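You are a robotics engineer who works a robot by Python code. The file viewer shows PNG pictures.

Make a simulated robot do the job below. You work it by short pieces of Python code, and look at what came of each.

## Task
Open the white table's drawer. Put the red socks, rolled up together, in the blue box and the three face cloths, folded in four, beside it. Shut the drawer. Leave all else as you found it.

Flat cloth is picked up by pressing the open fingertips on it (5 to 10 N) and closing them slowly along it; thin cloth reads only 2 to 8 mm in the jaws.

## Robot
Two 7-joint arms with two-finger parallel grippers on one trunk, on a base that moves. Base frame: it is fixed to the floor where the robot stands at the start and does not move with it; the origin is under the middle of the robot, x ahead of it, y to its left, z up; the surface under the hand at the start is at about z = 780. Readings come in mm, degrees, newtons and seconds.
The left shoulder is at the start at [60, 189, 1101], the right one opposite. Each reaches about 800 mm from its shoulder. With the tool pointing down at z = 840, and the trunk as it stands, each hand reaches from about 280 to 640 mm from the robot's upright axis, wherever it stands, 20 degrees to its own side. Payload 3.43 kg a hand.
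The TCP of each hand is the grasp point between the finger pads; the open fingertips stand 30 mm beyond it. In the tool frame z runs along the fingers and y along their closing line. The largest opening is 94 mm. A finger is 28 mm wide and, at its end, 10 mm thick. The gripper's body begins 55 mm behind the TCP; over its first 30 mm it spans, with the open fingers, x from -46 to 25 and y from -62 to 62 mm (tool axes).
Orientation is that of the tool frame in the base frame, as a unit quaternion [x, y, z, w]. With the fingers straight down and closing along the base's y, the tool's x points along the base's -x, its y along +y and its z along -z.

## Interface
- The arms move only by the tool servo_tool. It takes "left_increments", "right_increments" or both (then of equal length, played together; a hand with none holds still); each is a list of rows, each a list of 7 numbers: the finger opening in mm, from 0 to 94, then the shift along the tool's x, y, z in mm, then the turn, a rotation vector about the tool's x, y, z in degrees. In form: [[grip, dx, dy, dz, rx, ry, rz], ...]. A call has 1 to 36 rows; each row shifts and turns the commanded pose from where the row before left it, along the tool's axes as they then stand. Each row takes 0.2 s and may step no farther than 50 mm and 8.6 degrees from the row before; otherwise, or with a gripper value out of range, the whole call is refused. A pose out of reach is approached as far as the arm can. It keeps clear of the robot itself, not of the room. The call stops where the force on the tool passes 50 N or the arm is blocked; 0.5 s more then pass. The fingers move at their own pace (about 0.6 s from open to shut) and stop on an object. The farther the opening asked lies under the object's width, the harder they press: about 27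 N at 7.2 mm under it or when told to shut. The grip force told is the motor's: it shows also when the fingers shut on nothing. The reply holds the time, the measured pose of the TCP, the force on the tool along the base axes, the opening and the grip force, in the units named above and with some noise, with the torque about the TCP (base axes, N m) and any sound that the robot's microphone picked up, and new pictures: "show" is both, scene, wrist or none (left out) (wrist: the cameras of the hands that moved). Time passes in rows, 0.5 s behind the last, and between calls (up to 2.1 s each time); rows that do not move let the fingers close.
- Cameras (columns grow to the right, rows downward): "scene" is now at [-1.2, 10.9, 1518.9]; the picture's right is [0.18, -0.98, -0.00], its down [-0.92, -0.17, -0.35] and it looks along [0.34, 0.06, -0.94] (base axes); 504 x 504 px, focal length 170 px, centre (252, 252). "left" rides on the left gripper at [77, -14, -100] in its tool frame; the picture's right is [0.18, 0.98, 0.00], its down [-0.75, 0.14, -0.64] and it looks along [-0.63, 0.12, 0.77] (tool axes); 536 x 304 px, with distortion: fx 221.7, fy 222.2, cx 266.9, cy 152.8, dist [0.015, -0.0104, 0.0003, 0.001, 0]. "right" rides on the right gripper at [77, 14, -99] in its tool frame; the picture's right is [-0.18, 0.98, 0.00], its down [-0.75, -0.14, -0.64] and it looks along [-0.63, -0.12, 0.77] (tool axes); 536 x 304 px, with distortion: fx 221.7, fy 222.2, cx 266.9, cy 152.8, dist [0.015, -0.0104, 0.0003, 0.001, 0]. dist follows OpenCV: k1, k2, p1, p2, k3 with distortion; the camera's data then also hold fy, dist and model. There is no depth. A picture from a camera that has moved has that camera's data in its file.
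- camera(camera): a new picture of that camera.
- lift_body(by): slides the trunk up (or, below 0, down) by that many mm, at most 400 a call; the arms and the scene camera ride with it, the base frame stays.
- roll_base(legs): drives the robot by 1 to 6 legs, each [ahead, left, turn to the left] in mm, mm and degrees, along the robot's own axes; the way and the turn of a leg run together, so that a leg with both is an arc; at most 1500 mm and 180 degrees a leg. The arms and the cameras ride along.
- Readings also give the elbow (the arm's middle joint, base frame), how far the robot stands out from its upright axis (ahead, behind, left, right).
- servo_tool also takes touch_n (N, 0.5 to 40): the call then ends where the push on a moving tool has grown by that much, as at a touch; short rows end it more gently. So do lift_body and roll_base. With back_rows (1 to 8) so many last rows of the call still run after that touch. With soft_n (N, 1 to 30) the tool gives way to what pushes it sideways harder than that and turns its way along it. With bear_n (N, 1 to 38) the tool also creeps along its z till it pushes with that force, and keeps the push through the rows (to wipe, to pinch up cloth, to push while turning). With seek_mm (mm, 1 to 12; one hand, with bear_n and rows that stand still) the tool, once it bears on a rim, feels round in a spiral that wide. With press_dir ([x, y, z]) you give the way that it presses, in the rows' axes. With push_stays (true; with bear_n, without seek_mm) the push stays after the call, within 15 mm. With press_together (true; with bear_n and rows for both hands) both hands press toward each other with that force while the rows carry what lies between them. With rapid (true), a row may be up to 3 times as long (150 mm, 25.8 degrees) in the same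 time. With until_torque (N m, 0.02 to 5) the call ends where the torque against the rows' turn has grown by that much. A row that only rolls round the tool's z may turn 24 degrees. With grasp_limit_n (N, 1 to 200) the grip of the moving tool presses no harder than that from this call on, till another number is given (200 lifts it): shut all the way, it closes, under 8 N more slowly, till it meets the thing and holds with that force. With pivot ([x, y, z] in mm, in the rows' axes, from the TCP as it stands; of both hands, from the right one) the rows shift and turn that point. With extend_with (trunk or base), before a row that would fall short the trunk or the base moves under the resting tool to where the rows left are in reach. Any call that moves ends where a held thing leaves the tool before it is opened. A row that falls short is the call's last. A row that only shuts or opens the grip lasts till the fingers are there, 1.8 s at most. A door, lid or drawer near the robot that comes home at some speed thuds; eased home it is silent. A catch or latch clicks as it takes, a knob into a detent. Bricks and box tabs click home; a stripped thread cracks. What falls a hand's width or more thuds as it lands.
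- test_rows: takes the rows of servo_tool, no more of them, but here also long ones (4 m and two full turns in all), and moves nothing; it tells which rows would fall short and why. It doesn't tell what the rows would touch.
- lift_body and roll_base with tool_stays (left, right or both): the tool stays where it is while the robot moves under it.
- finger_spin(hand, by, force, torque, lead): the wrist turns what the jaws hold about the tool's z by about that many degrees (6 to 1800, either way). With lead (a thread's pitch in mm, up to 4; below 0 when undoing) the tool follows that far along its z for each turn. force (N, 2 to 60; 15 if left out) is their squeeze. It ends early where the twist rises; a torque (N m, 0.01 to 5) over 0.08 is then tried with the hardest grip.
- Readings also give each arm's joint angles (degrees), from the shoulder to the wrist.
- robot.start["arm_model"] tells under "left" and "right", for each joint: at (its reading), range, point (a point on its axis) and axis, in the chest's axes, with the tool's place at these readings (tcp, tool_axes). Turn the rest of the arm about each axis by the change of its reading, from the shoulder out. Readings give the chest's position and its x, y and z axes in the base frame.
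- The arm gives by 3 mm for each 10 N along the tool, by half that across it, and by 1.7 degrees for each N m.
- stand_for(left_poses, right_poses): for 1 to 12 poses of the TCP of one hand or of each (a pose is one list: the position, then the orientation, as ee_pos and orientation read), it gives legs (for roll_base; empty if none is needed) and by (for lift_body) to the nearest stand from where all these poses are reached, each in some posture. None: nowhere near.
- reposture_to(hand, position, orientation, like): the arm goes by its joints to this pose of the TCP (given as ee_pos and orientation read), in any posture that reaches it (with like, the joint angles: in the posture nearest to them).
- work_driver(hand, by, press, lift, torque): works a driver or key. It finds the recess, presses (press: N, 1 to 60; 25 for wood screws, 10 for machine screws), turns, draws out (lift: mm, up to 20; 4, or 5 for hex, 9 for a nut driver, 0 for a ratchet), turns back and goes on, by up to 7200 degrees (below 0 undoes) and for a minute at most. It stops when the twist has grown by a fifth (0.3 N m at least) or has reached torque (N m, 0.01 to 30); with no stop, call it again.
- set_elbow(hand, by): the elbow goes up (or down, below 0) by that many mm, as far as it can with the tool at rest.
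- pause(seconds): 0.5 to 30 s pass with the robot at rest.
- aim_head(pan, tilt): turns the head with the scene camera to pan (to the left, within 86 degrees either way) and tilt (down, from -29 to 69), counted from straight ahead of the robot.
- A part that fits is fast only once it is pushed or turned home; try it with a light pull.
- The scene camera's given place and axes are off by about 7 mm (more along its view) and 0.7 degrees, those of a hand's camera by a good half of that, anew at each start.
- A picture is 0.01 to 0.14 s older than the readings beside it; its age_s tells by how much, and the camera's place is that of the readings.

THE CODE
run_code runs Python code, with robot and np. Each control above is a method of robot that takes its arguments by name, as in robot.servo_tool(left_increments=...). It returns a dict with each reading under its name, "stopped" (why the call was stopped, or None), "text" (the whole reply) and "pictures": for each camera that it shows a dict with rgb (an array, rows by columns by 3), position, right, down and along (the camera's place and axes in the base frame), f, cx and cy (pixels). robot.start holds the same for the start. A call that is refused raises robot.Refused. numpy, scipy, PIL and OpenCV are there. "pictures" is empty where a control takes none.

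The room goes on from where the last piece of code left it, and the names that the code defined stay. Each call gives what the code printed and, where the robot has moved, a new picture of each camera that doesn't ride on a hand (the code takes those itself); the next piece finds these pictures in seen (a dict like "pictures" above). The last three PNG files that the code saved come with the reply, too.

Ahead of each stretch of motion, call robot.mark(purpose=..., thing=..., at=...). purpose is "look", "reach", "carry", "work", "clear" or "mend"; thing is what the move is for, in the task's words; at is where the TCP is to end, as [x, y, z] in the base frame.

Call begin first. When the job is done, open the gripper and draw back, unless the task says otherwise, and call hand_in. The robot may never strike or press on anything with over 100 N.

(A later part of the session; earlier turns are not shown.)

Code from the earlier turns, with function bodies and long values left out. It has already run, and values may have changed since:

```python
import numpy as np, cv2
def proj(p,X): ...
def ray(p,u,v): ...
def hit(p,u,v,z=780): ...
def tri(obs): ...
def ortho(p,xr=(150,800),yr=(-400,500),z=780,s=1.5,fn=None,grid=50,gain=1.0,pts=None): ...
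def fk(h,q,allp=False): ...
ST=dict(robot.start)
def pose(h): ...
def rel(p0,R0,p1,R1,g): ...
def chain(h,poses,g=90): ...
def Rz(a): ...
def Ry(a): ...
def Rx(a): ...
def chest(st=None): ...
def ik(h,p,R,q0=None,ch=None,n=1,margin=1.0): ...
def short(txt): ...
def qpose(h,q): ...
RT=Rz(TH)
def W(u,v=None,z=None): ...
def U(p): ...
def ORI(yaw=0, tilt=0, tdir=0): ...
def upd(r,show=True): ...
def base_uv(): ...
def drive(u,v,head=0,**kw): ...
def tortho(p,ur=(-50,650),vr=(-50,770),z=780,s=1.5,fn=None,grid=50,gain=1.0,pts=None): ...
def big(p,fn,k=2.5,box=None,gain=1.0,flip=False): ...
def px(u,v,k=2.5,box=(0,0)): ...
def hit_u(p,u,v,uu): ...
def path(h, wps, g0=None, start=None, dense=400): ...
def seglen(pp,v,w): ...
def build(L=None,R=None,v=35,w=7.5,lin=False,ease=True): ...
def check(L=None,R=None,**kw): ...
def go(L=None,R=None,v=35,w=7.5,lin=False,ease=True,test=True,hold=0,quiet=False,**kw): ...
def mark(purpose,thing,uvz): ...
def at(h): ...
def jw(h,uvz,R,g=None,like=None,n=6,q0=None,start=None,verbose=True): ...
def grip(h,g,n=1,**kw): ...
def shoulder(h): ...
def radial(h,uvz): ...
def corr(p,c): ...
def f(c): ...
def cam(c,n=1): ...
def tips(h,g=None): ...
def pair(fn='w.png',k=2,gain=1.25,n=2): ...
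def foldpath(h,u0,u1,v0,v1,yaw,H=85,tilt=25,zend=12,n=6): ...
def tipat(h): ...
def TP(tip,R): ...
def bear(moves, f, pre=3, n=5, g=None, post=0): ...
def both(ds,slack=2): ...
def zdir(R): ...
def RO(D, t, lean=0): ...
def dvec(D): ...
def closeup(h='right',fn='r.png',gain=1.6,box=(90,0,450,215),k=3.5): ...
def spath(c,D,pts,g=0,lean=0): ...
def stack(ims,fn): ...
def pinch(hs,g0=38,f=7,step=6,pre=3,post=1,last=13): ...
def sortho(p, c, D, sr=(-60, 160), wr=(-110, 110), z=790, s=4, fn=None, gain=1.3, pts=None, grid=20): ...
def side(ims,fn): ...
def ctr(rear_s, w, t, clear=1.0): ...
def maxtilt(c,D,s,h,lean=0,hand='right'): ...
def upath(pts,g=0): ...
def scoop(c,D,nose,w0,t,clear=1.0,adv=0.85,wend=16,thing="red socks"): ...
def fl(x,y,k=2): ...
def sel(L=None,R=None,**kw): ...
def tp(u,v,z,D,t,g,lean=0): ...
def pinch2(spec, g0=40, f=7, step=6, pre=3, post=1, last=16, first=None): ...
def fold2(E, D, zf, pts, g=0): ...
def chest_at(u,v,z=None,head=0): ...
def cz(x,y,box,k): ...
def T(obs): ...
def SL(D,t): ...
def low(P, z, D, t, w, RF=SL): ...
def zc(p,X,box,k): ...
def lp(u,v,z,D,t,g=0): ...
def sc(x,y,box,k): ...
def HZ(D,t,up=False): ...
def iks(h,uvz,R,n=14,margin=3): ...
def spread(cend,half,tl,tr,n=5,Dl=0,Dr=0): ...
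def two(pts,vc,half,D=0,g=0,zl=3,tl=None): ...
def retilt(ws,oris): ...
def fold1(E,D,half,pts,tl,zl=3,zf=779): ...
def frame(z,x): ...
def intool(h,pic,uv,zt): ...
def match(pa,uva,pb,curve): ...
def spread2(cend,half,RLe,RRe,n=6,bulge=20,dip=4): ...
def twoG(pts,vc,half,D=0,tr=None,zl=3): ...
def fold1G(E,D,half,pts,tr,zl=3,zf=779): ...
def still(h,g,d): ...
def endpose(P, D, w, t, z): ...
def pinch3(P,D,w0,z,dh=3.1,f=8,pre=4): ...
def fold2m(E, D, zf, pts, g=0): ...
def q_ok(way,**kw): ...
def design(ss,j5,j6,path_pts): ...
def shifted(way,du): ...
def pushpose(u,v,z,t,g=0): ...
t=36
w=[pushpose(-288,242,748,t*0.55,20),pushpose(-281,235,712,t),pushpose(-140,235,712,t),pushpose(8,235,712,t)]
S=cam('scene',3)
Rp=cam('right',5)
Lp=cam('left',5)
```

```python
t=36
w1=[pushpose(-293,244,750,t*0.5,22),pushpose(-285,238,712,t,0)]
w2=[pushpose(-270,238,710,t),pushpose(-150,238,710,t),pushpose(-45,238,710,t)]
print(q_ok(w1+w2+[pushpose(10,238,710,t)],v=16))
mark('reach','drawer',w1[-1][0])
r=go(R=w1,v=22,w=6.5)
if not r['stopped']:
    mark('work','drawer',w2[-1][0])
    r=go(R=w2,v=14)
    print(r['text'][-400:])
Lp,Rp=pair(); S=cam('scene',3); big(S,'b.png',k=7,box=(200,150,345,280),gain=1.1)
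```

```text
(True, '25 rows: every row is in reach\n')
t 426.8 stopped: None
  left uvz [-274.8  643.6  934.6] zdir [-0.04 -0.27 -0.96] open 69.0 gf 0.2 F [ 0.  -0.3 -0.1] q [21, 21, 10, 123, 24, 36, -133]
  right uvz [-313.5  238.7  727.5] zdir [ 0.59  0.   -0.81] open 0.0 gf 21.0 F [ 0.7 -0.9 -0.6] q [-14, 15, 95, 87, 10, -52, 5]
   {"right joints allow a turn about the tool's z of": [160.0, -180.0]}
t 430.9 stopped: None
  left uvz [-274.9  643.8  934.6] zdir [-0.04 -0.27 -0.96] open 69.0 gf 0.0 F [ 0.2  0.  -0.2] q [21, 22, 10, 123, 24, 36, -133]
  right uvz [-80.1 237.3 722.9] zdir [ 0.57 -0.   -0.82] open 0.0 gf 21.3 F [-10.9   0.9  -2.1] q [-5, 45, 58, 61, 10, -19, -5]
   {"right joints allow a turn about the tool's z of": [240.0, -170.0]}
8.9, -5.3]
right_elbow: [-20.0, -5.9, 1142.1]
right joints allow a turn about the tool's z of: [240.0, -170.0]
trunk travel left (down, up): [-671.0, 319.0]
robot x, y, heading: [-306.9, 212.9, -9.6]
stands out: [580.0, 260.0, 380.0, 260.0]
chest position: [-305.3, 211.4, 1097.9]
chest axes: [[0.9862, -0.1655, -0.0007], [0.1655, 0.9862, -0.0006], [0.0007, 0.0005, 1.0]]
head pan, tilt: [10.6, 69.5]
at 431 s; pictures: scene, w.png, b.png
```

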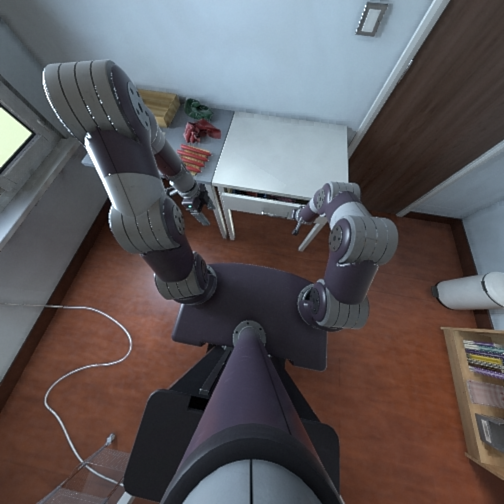

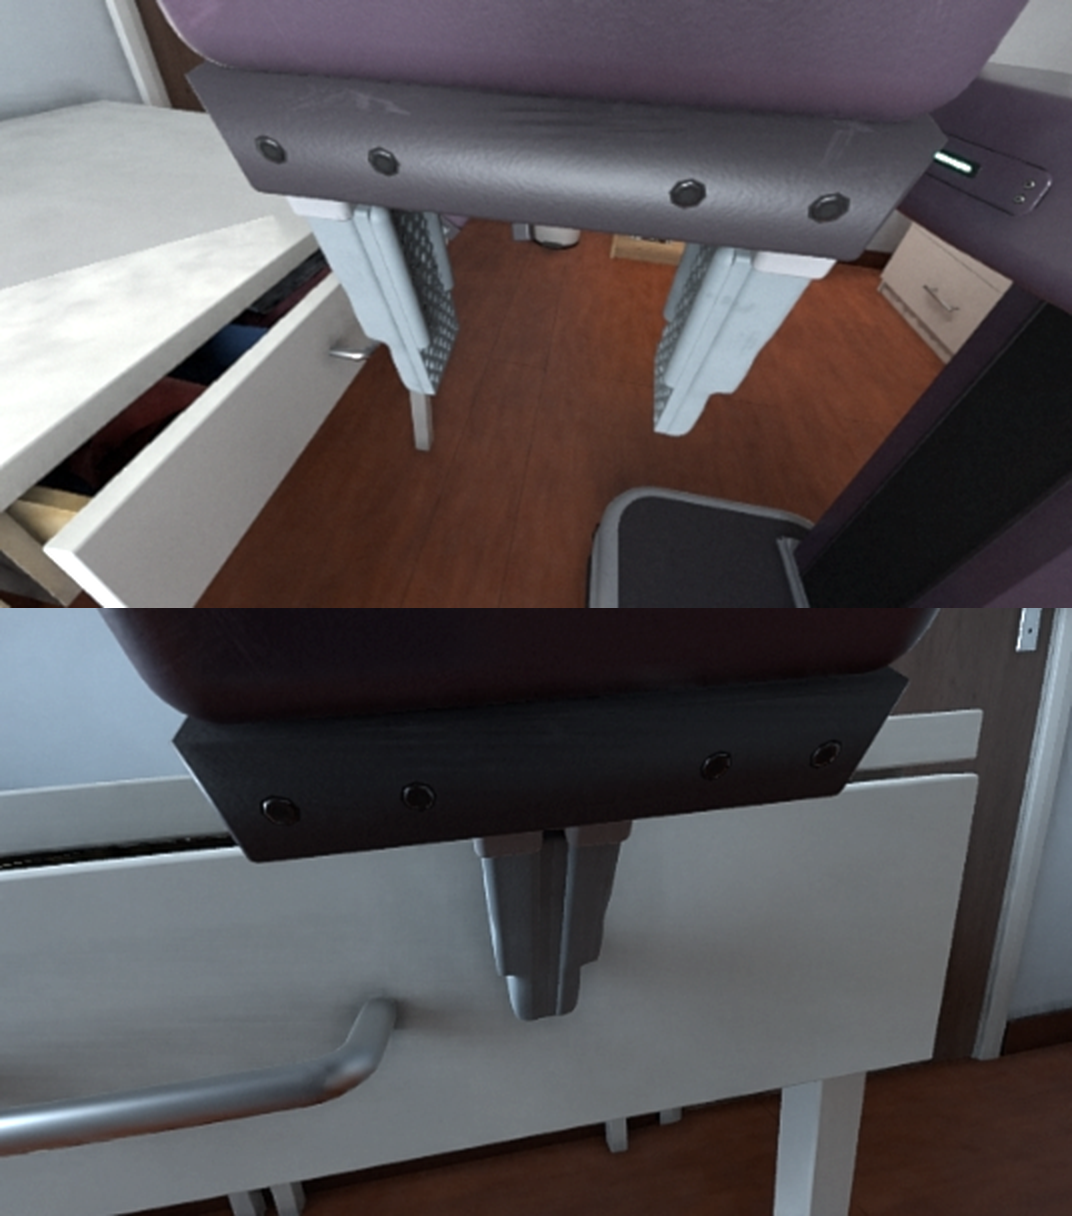

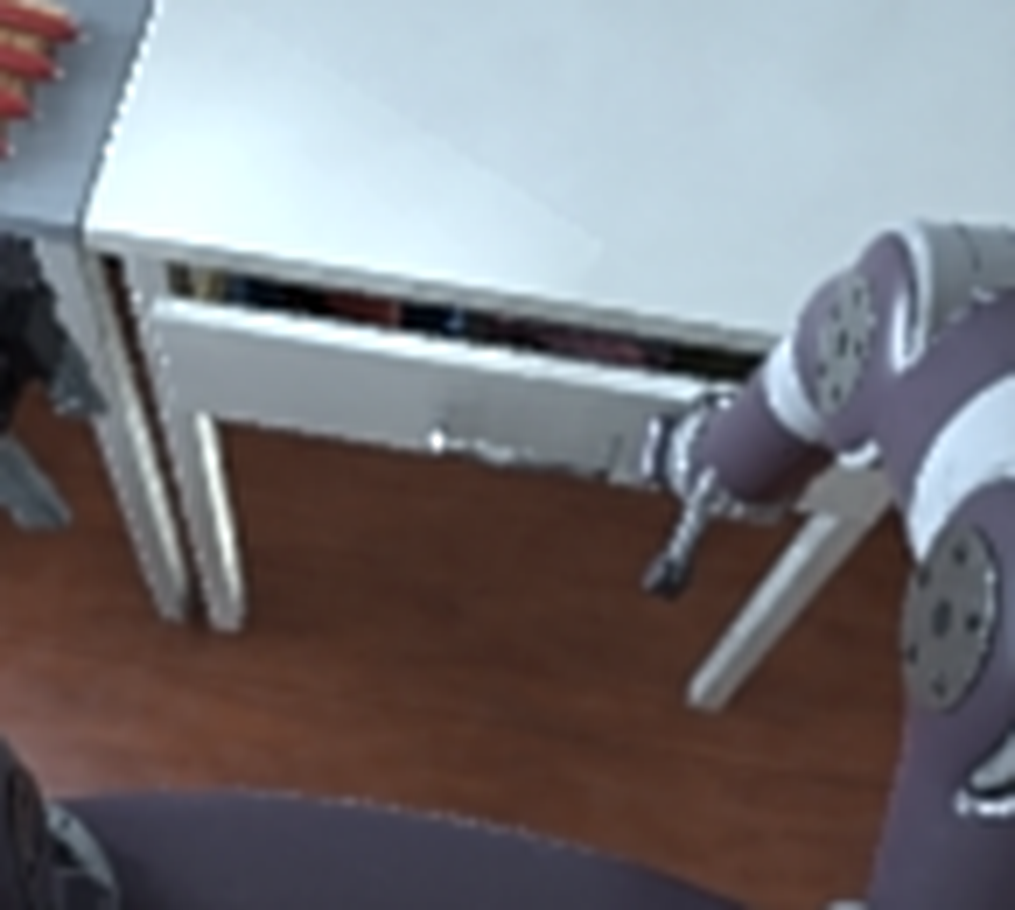

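```python
p,R=pose('right'); d=R.inv().apply(RT.apply([1.,0,0]))
steps=[3]+[5]*8+[4,3]+[2]*11
rows=[[0]+[float(c) for c in d*s]+[0,0,0] for s in steps]
print(sum(steps),robot.test_rows(right_increments=rows)['text'][:100])
mark('work','drawer',at('right')+[58,0,0])
r=upd(robot.servo_tool(right_increments=rows,touch_n=9))
print(r['text'][:500]); print(np.round(tips('right'),1))
Lp,Rp=pair(); S=cam('scene',3); big(S,'b.png',k=7,box=(200,150,345,280),gain=1.1)
```

```text
72 every row is in reach
t 435.7 stopped: stopped in row 20 (right hand): the force on the tool changed by as much as was asked; the commanded pose now lies on the row's line, as far along as the tool got
  left uvz [-274.8  643.6  934.5] zdir [-0.04 -0.27 -0.96] open 69.0 gf 0.0 F [ 0.4 -0.  -0.3] q [21, 22, 10, 123, 24, 36, -134]
  right uvz [-18.6 236.8 722.3] zdir [ 0.56 -0.   -0.83] open 0.0 gf 21.0 F [-3.6 -0.6  1.4] q [-4, 57, 44, 53, 17, -9, -14]
   {"right joints allow a turn about the tool's z of": [330.0, -160.0]}
time: 435.7
left_ee_pos: [79.6, 399.0, 934.5]
left_orientation: [0.764, 0.63, -0.118, 0.073]
left_ft_force: [0.4, -0.1, -0.3]
left_moment: [0.01, 0.06, -0.03]
left_opening: 69.0
left_grip_force: 0.0
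left_joint angles: [21.3, 21.7, 10.3, 122.8, 23.9, 35.8, -133.6]
left_elbow: [-47.0, 422.0, 1362.1]
right_ee_pos: [265.5, -44.4, 722.3]
right_orientation: [0.08, 0.953, -0.026, 0.292]
right_ft_force: [-3.6, 0.0, 1.4]
right_moment: [0.04, 0.0, 0.03]
right_opening: 0.0
right_grip_force: 21.0
right_join
[[  9.8 236.6 705.3]
 [  9.8 236.6 705.3]
 [-13.4 236.6 689.6]
 [-13.4 236.6 689.6]]
at 436 s; pictures: scene, w.png, b.png
```

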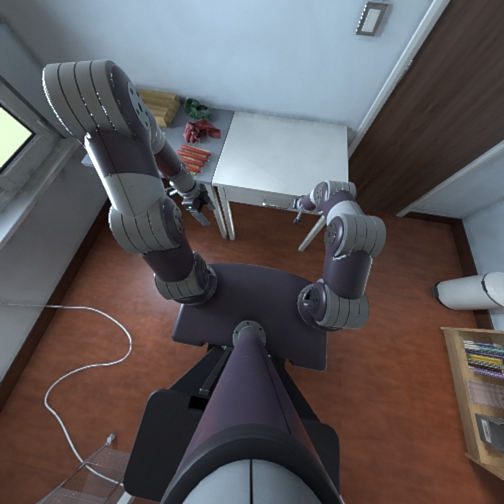

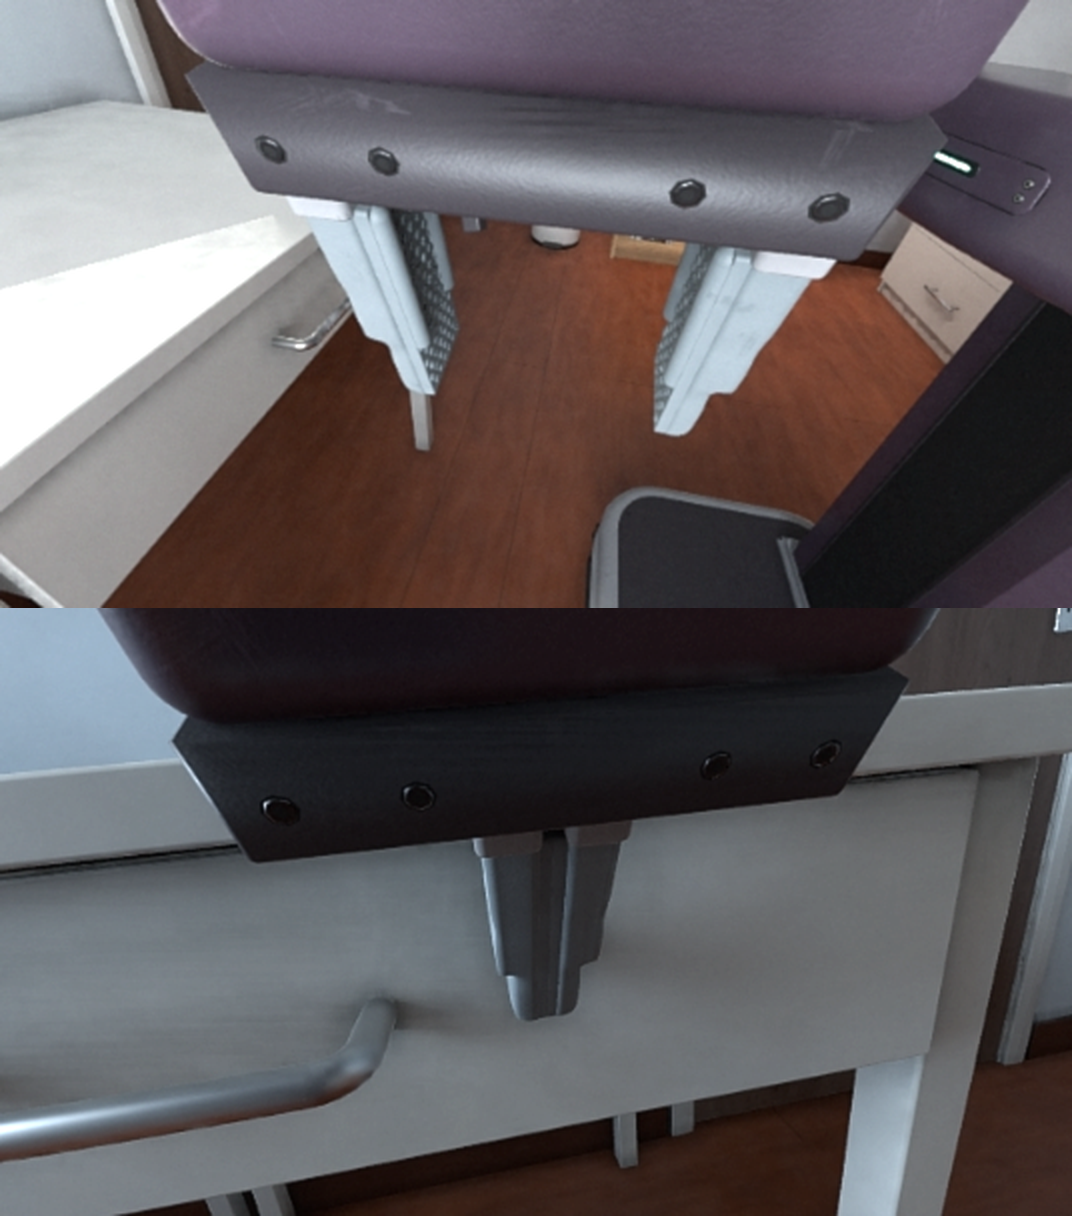

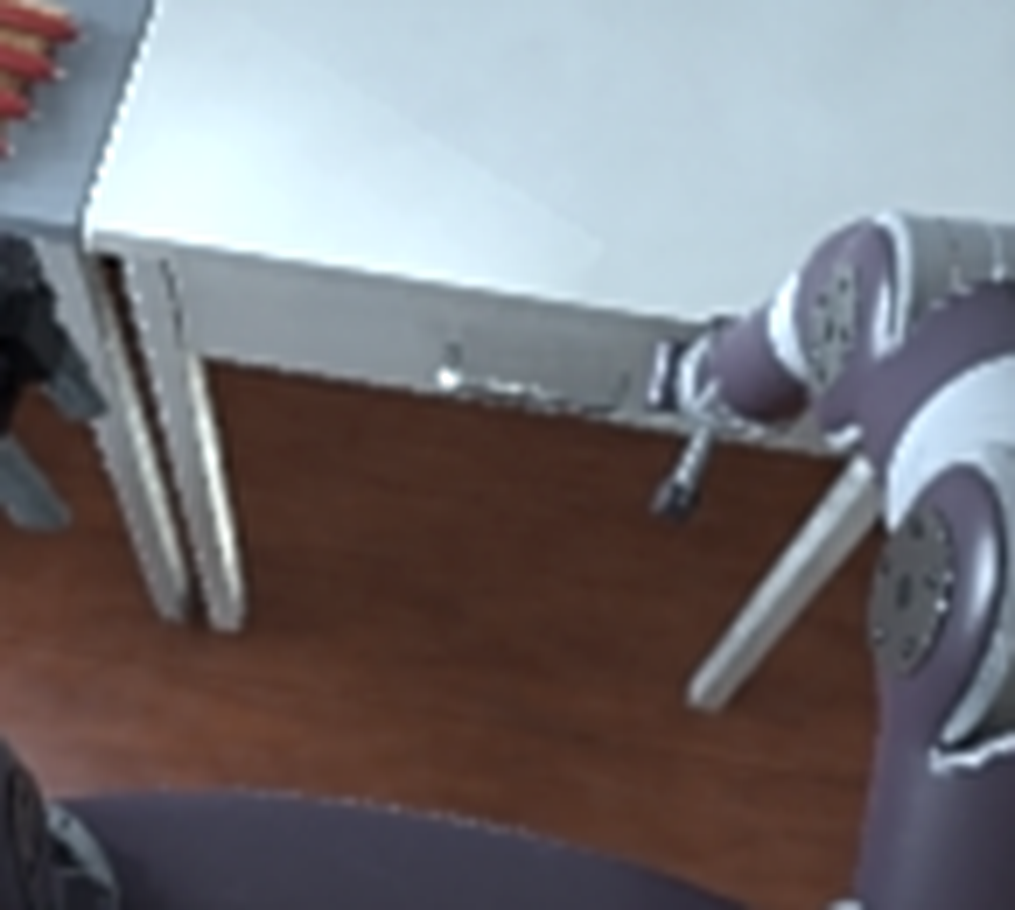

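```python
wy=[pushpose(-30,234,716,34,12),pushpose(-110,228,770,27,55),pushpose(-170,222,830,20,70)]
print(q_ok(wy,v=30))
mark('clear','drawer',wy[-1][0])
r=go(R=wy,v=30,hold=1)
Lp,Rp=pair(); S=cam('scene',3); big(S,'b.png',k=4,box=(120,70,380,280),gain=1.0)
big(robot.start['pictures']['scene'],'s0.png',k=2)
```

```text
(True, '9 rows: every row is in reach\n')
t 438.2 stopped: None
  left uvz [-274.7  643.6  934.5] zdir [-0.04 -0.27 -0.96] open 69.0 gf 0.1 F [ 0.1 -0.4 -0.1] q [21, 22, 10, 123, 24, 36, -134]
  right uvz [-192.9  221.9  853.2] zdir [ 0.34 -0.   -0.94] open 71.1 gf 0.1 F [ 0.5 -0.3 -0.1] q [-3, 12, 51, 101, 16, -4, -14]
   {"right joints allow a turn about the tool's z of": [330.0, -170.0]}
at 438 s; pictures: scene, w.png, b.png, s0.png
```

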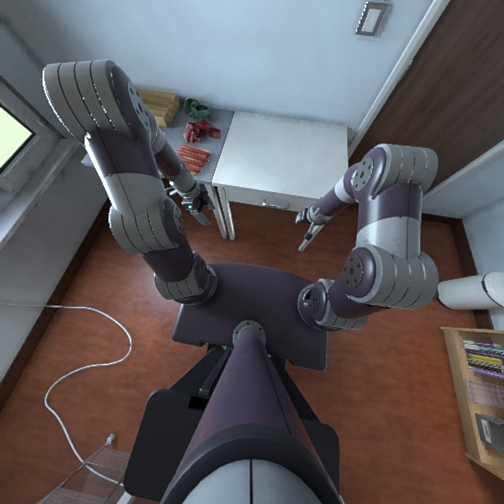

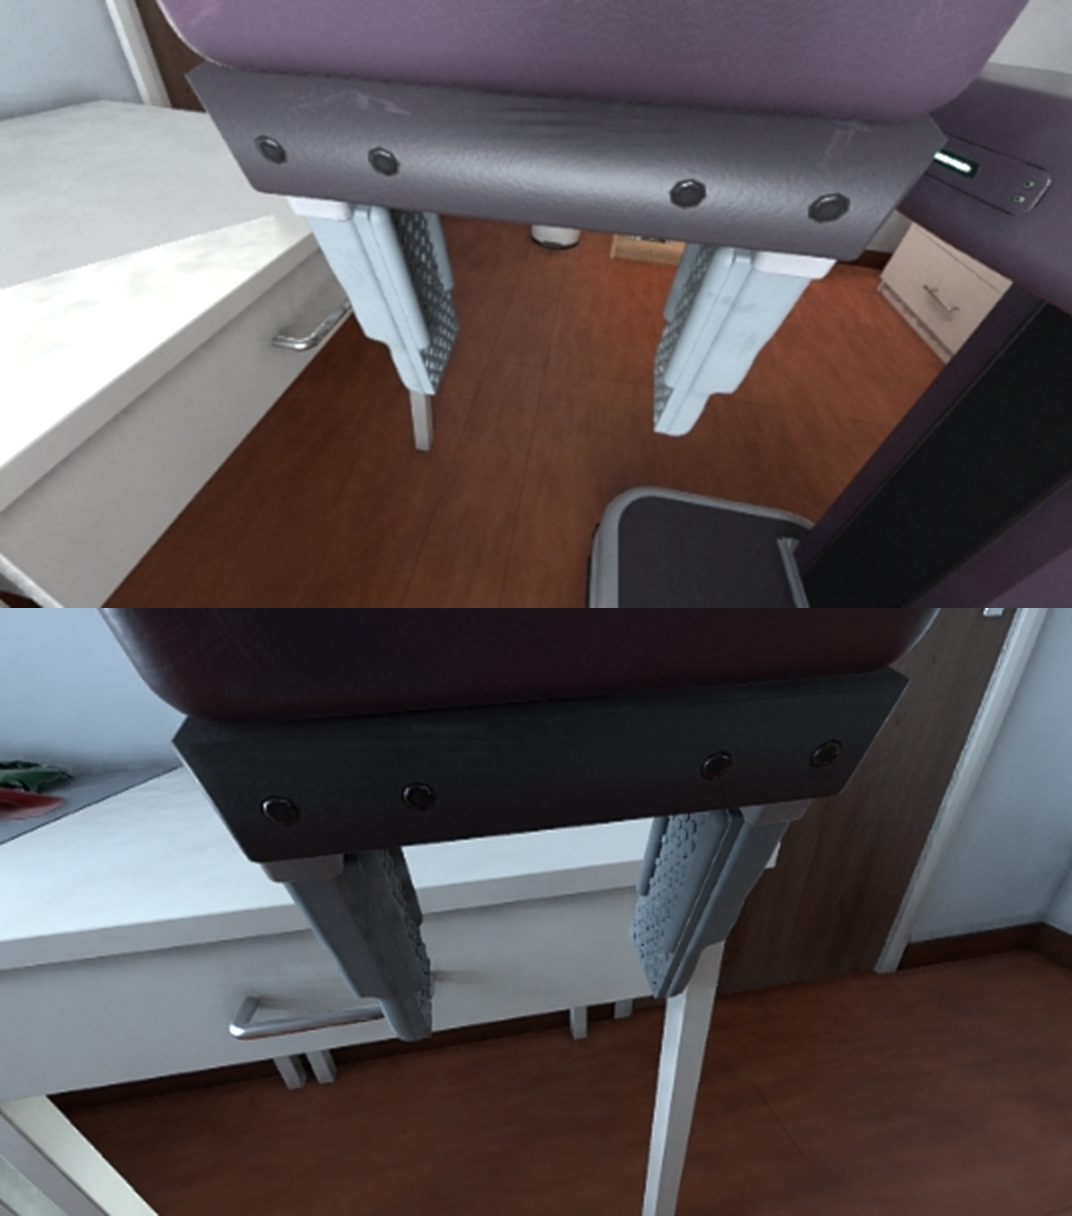

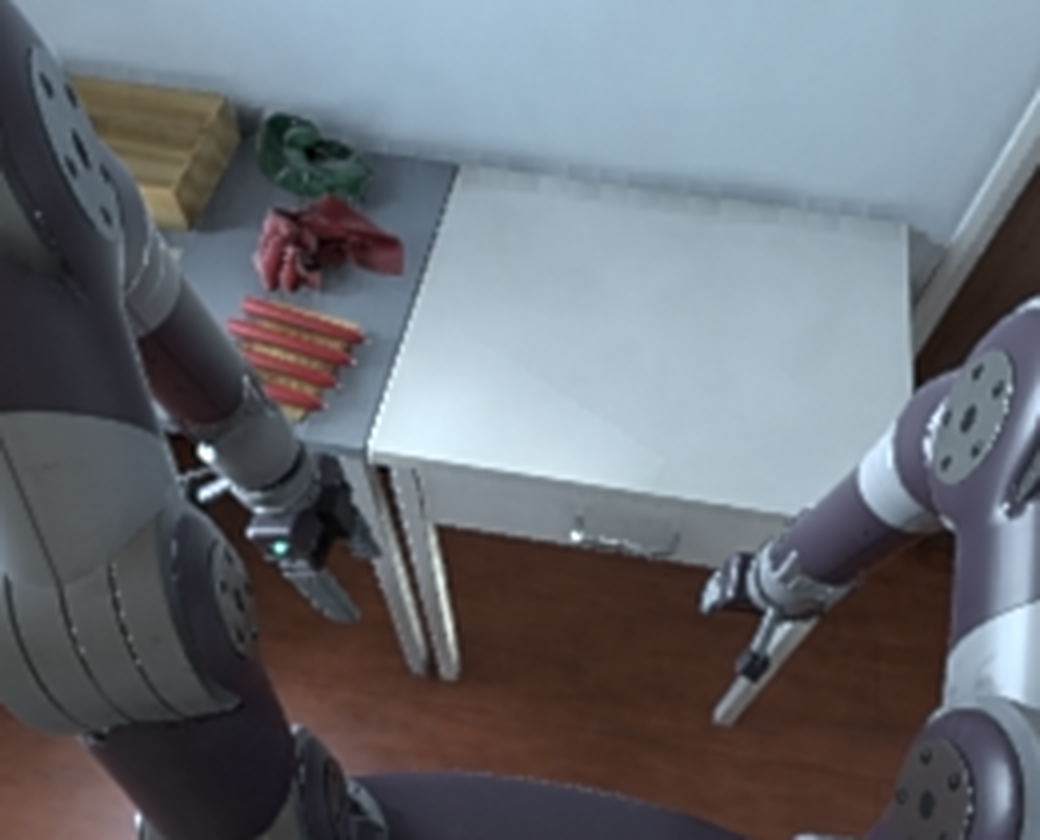

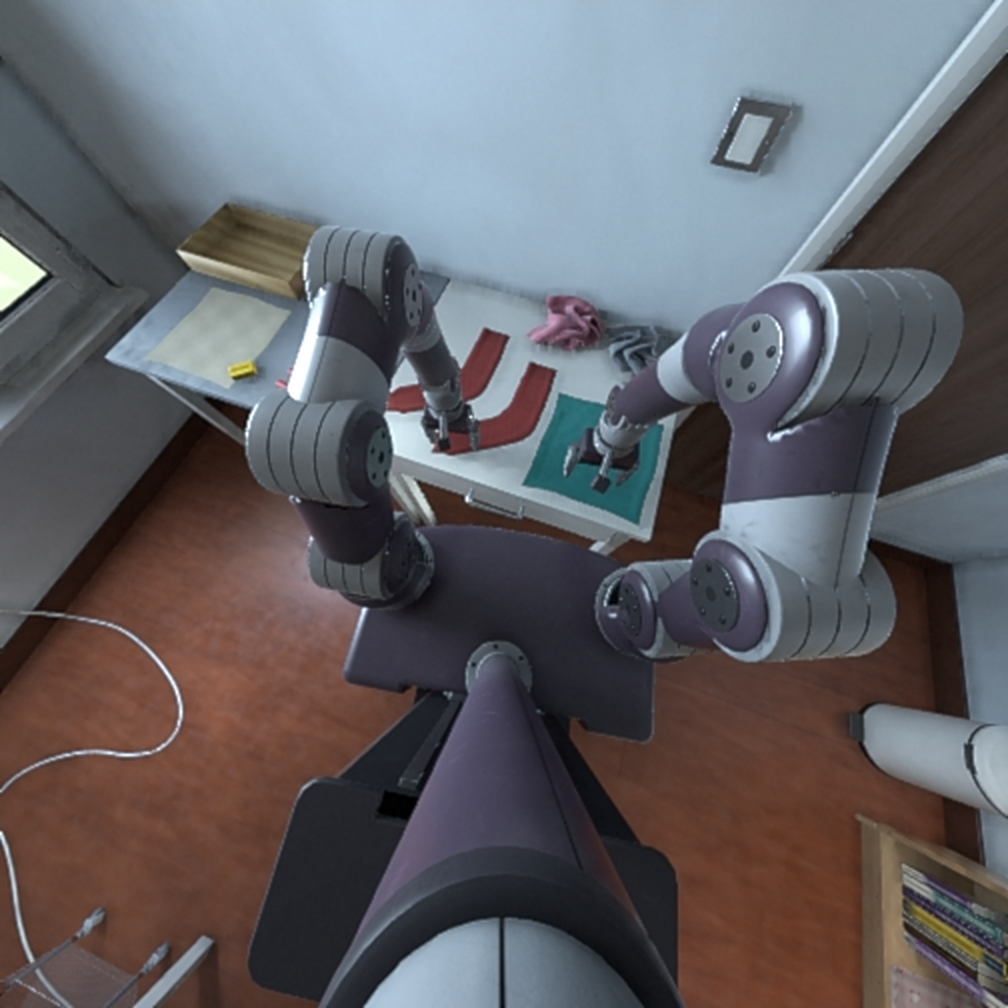

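```python
print('bar corner',T([(Lp,*fl(301,345)),(Rp,*fl(238,1031-608))]))
print('post foot',T([(Lp,*fl(277,341)),(Rp,*fl(251,1001-608))]))
print('table edge',[np.round(U(hit(Rp,*fl(x,y-608),779.5)),1).tolist() for x,y in ((20,939),(270,906),(500,876))])
print(ST['left_opening'],ST['right_opening'])
```

```text
bar corner (array([-19.4, 430.8, 688.7]), [[-0.9, -0.9], [-0.2, 1.7]])
post foot (array([  7.8, 431.1, 691. ]), [[0.0, 0.0], [0.0, -0.1]])
table edge [[-9.2, 533.1, 779.5], [-7.9, 381.2, 779.5], [-7.0, 223.5, 779.5]]
69.0 71.1
at 438 s; pictures: none, as the robot has not moved
```

Request:
hand_in()

```text
Handed in.
```

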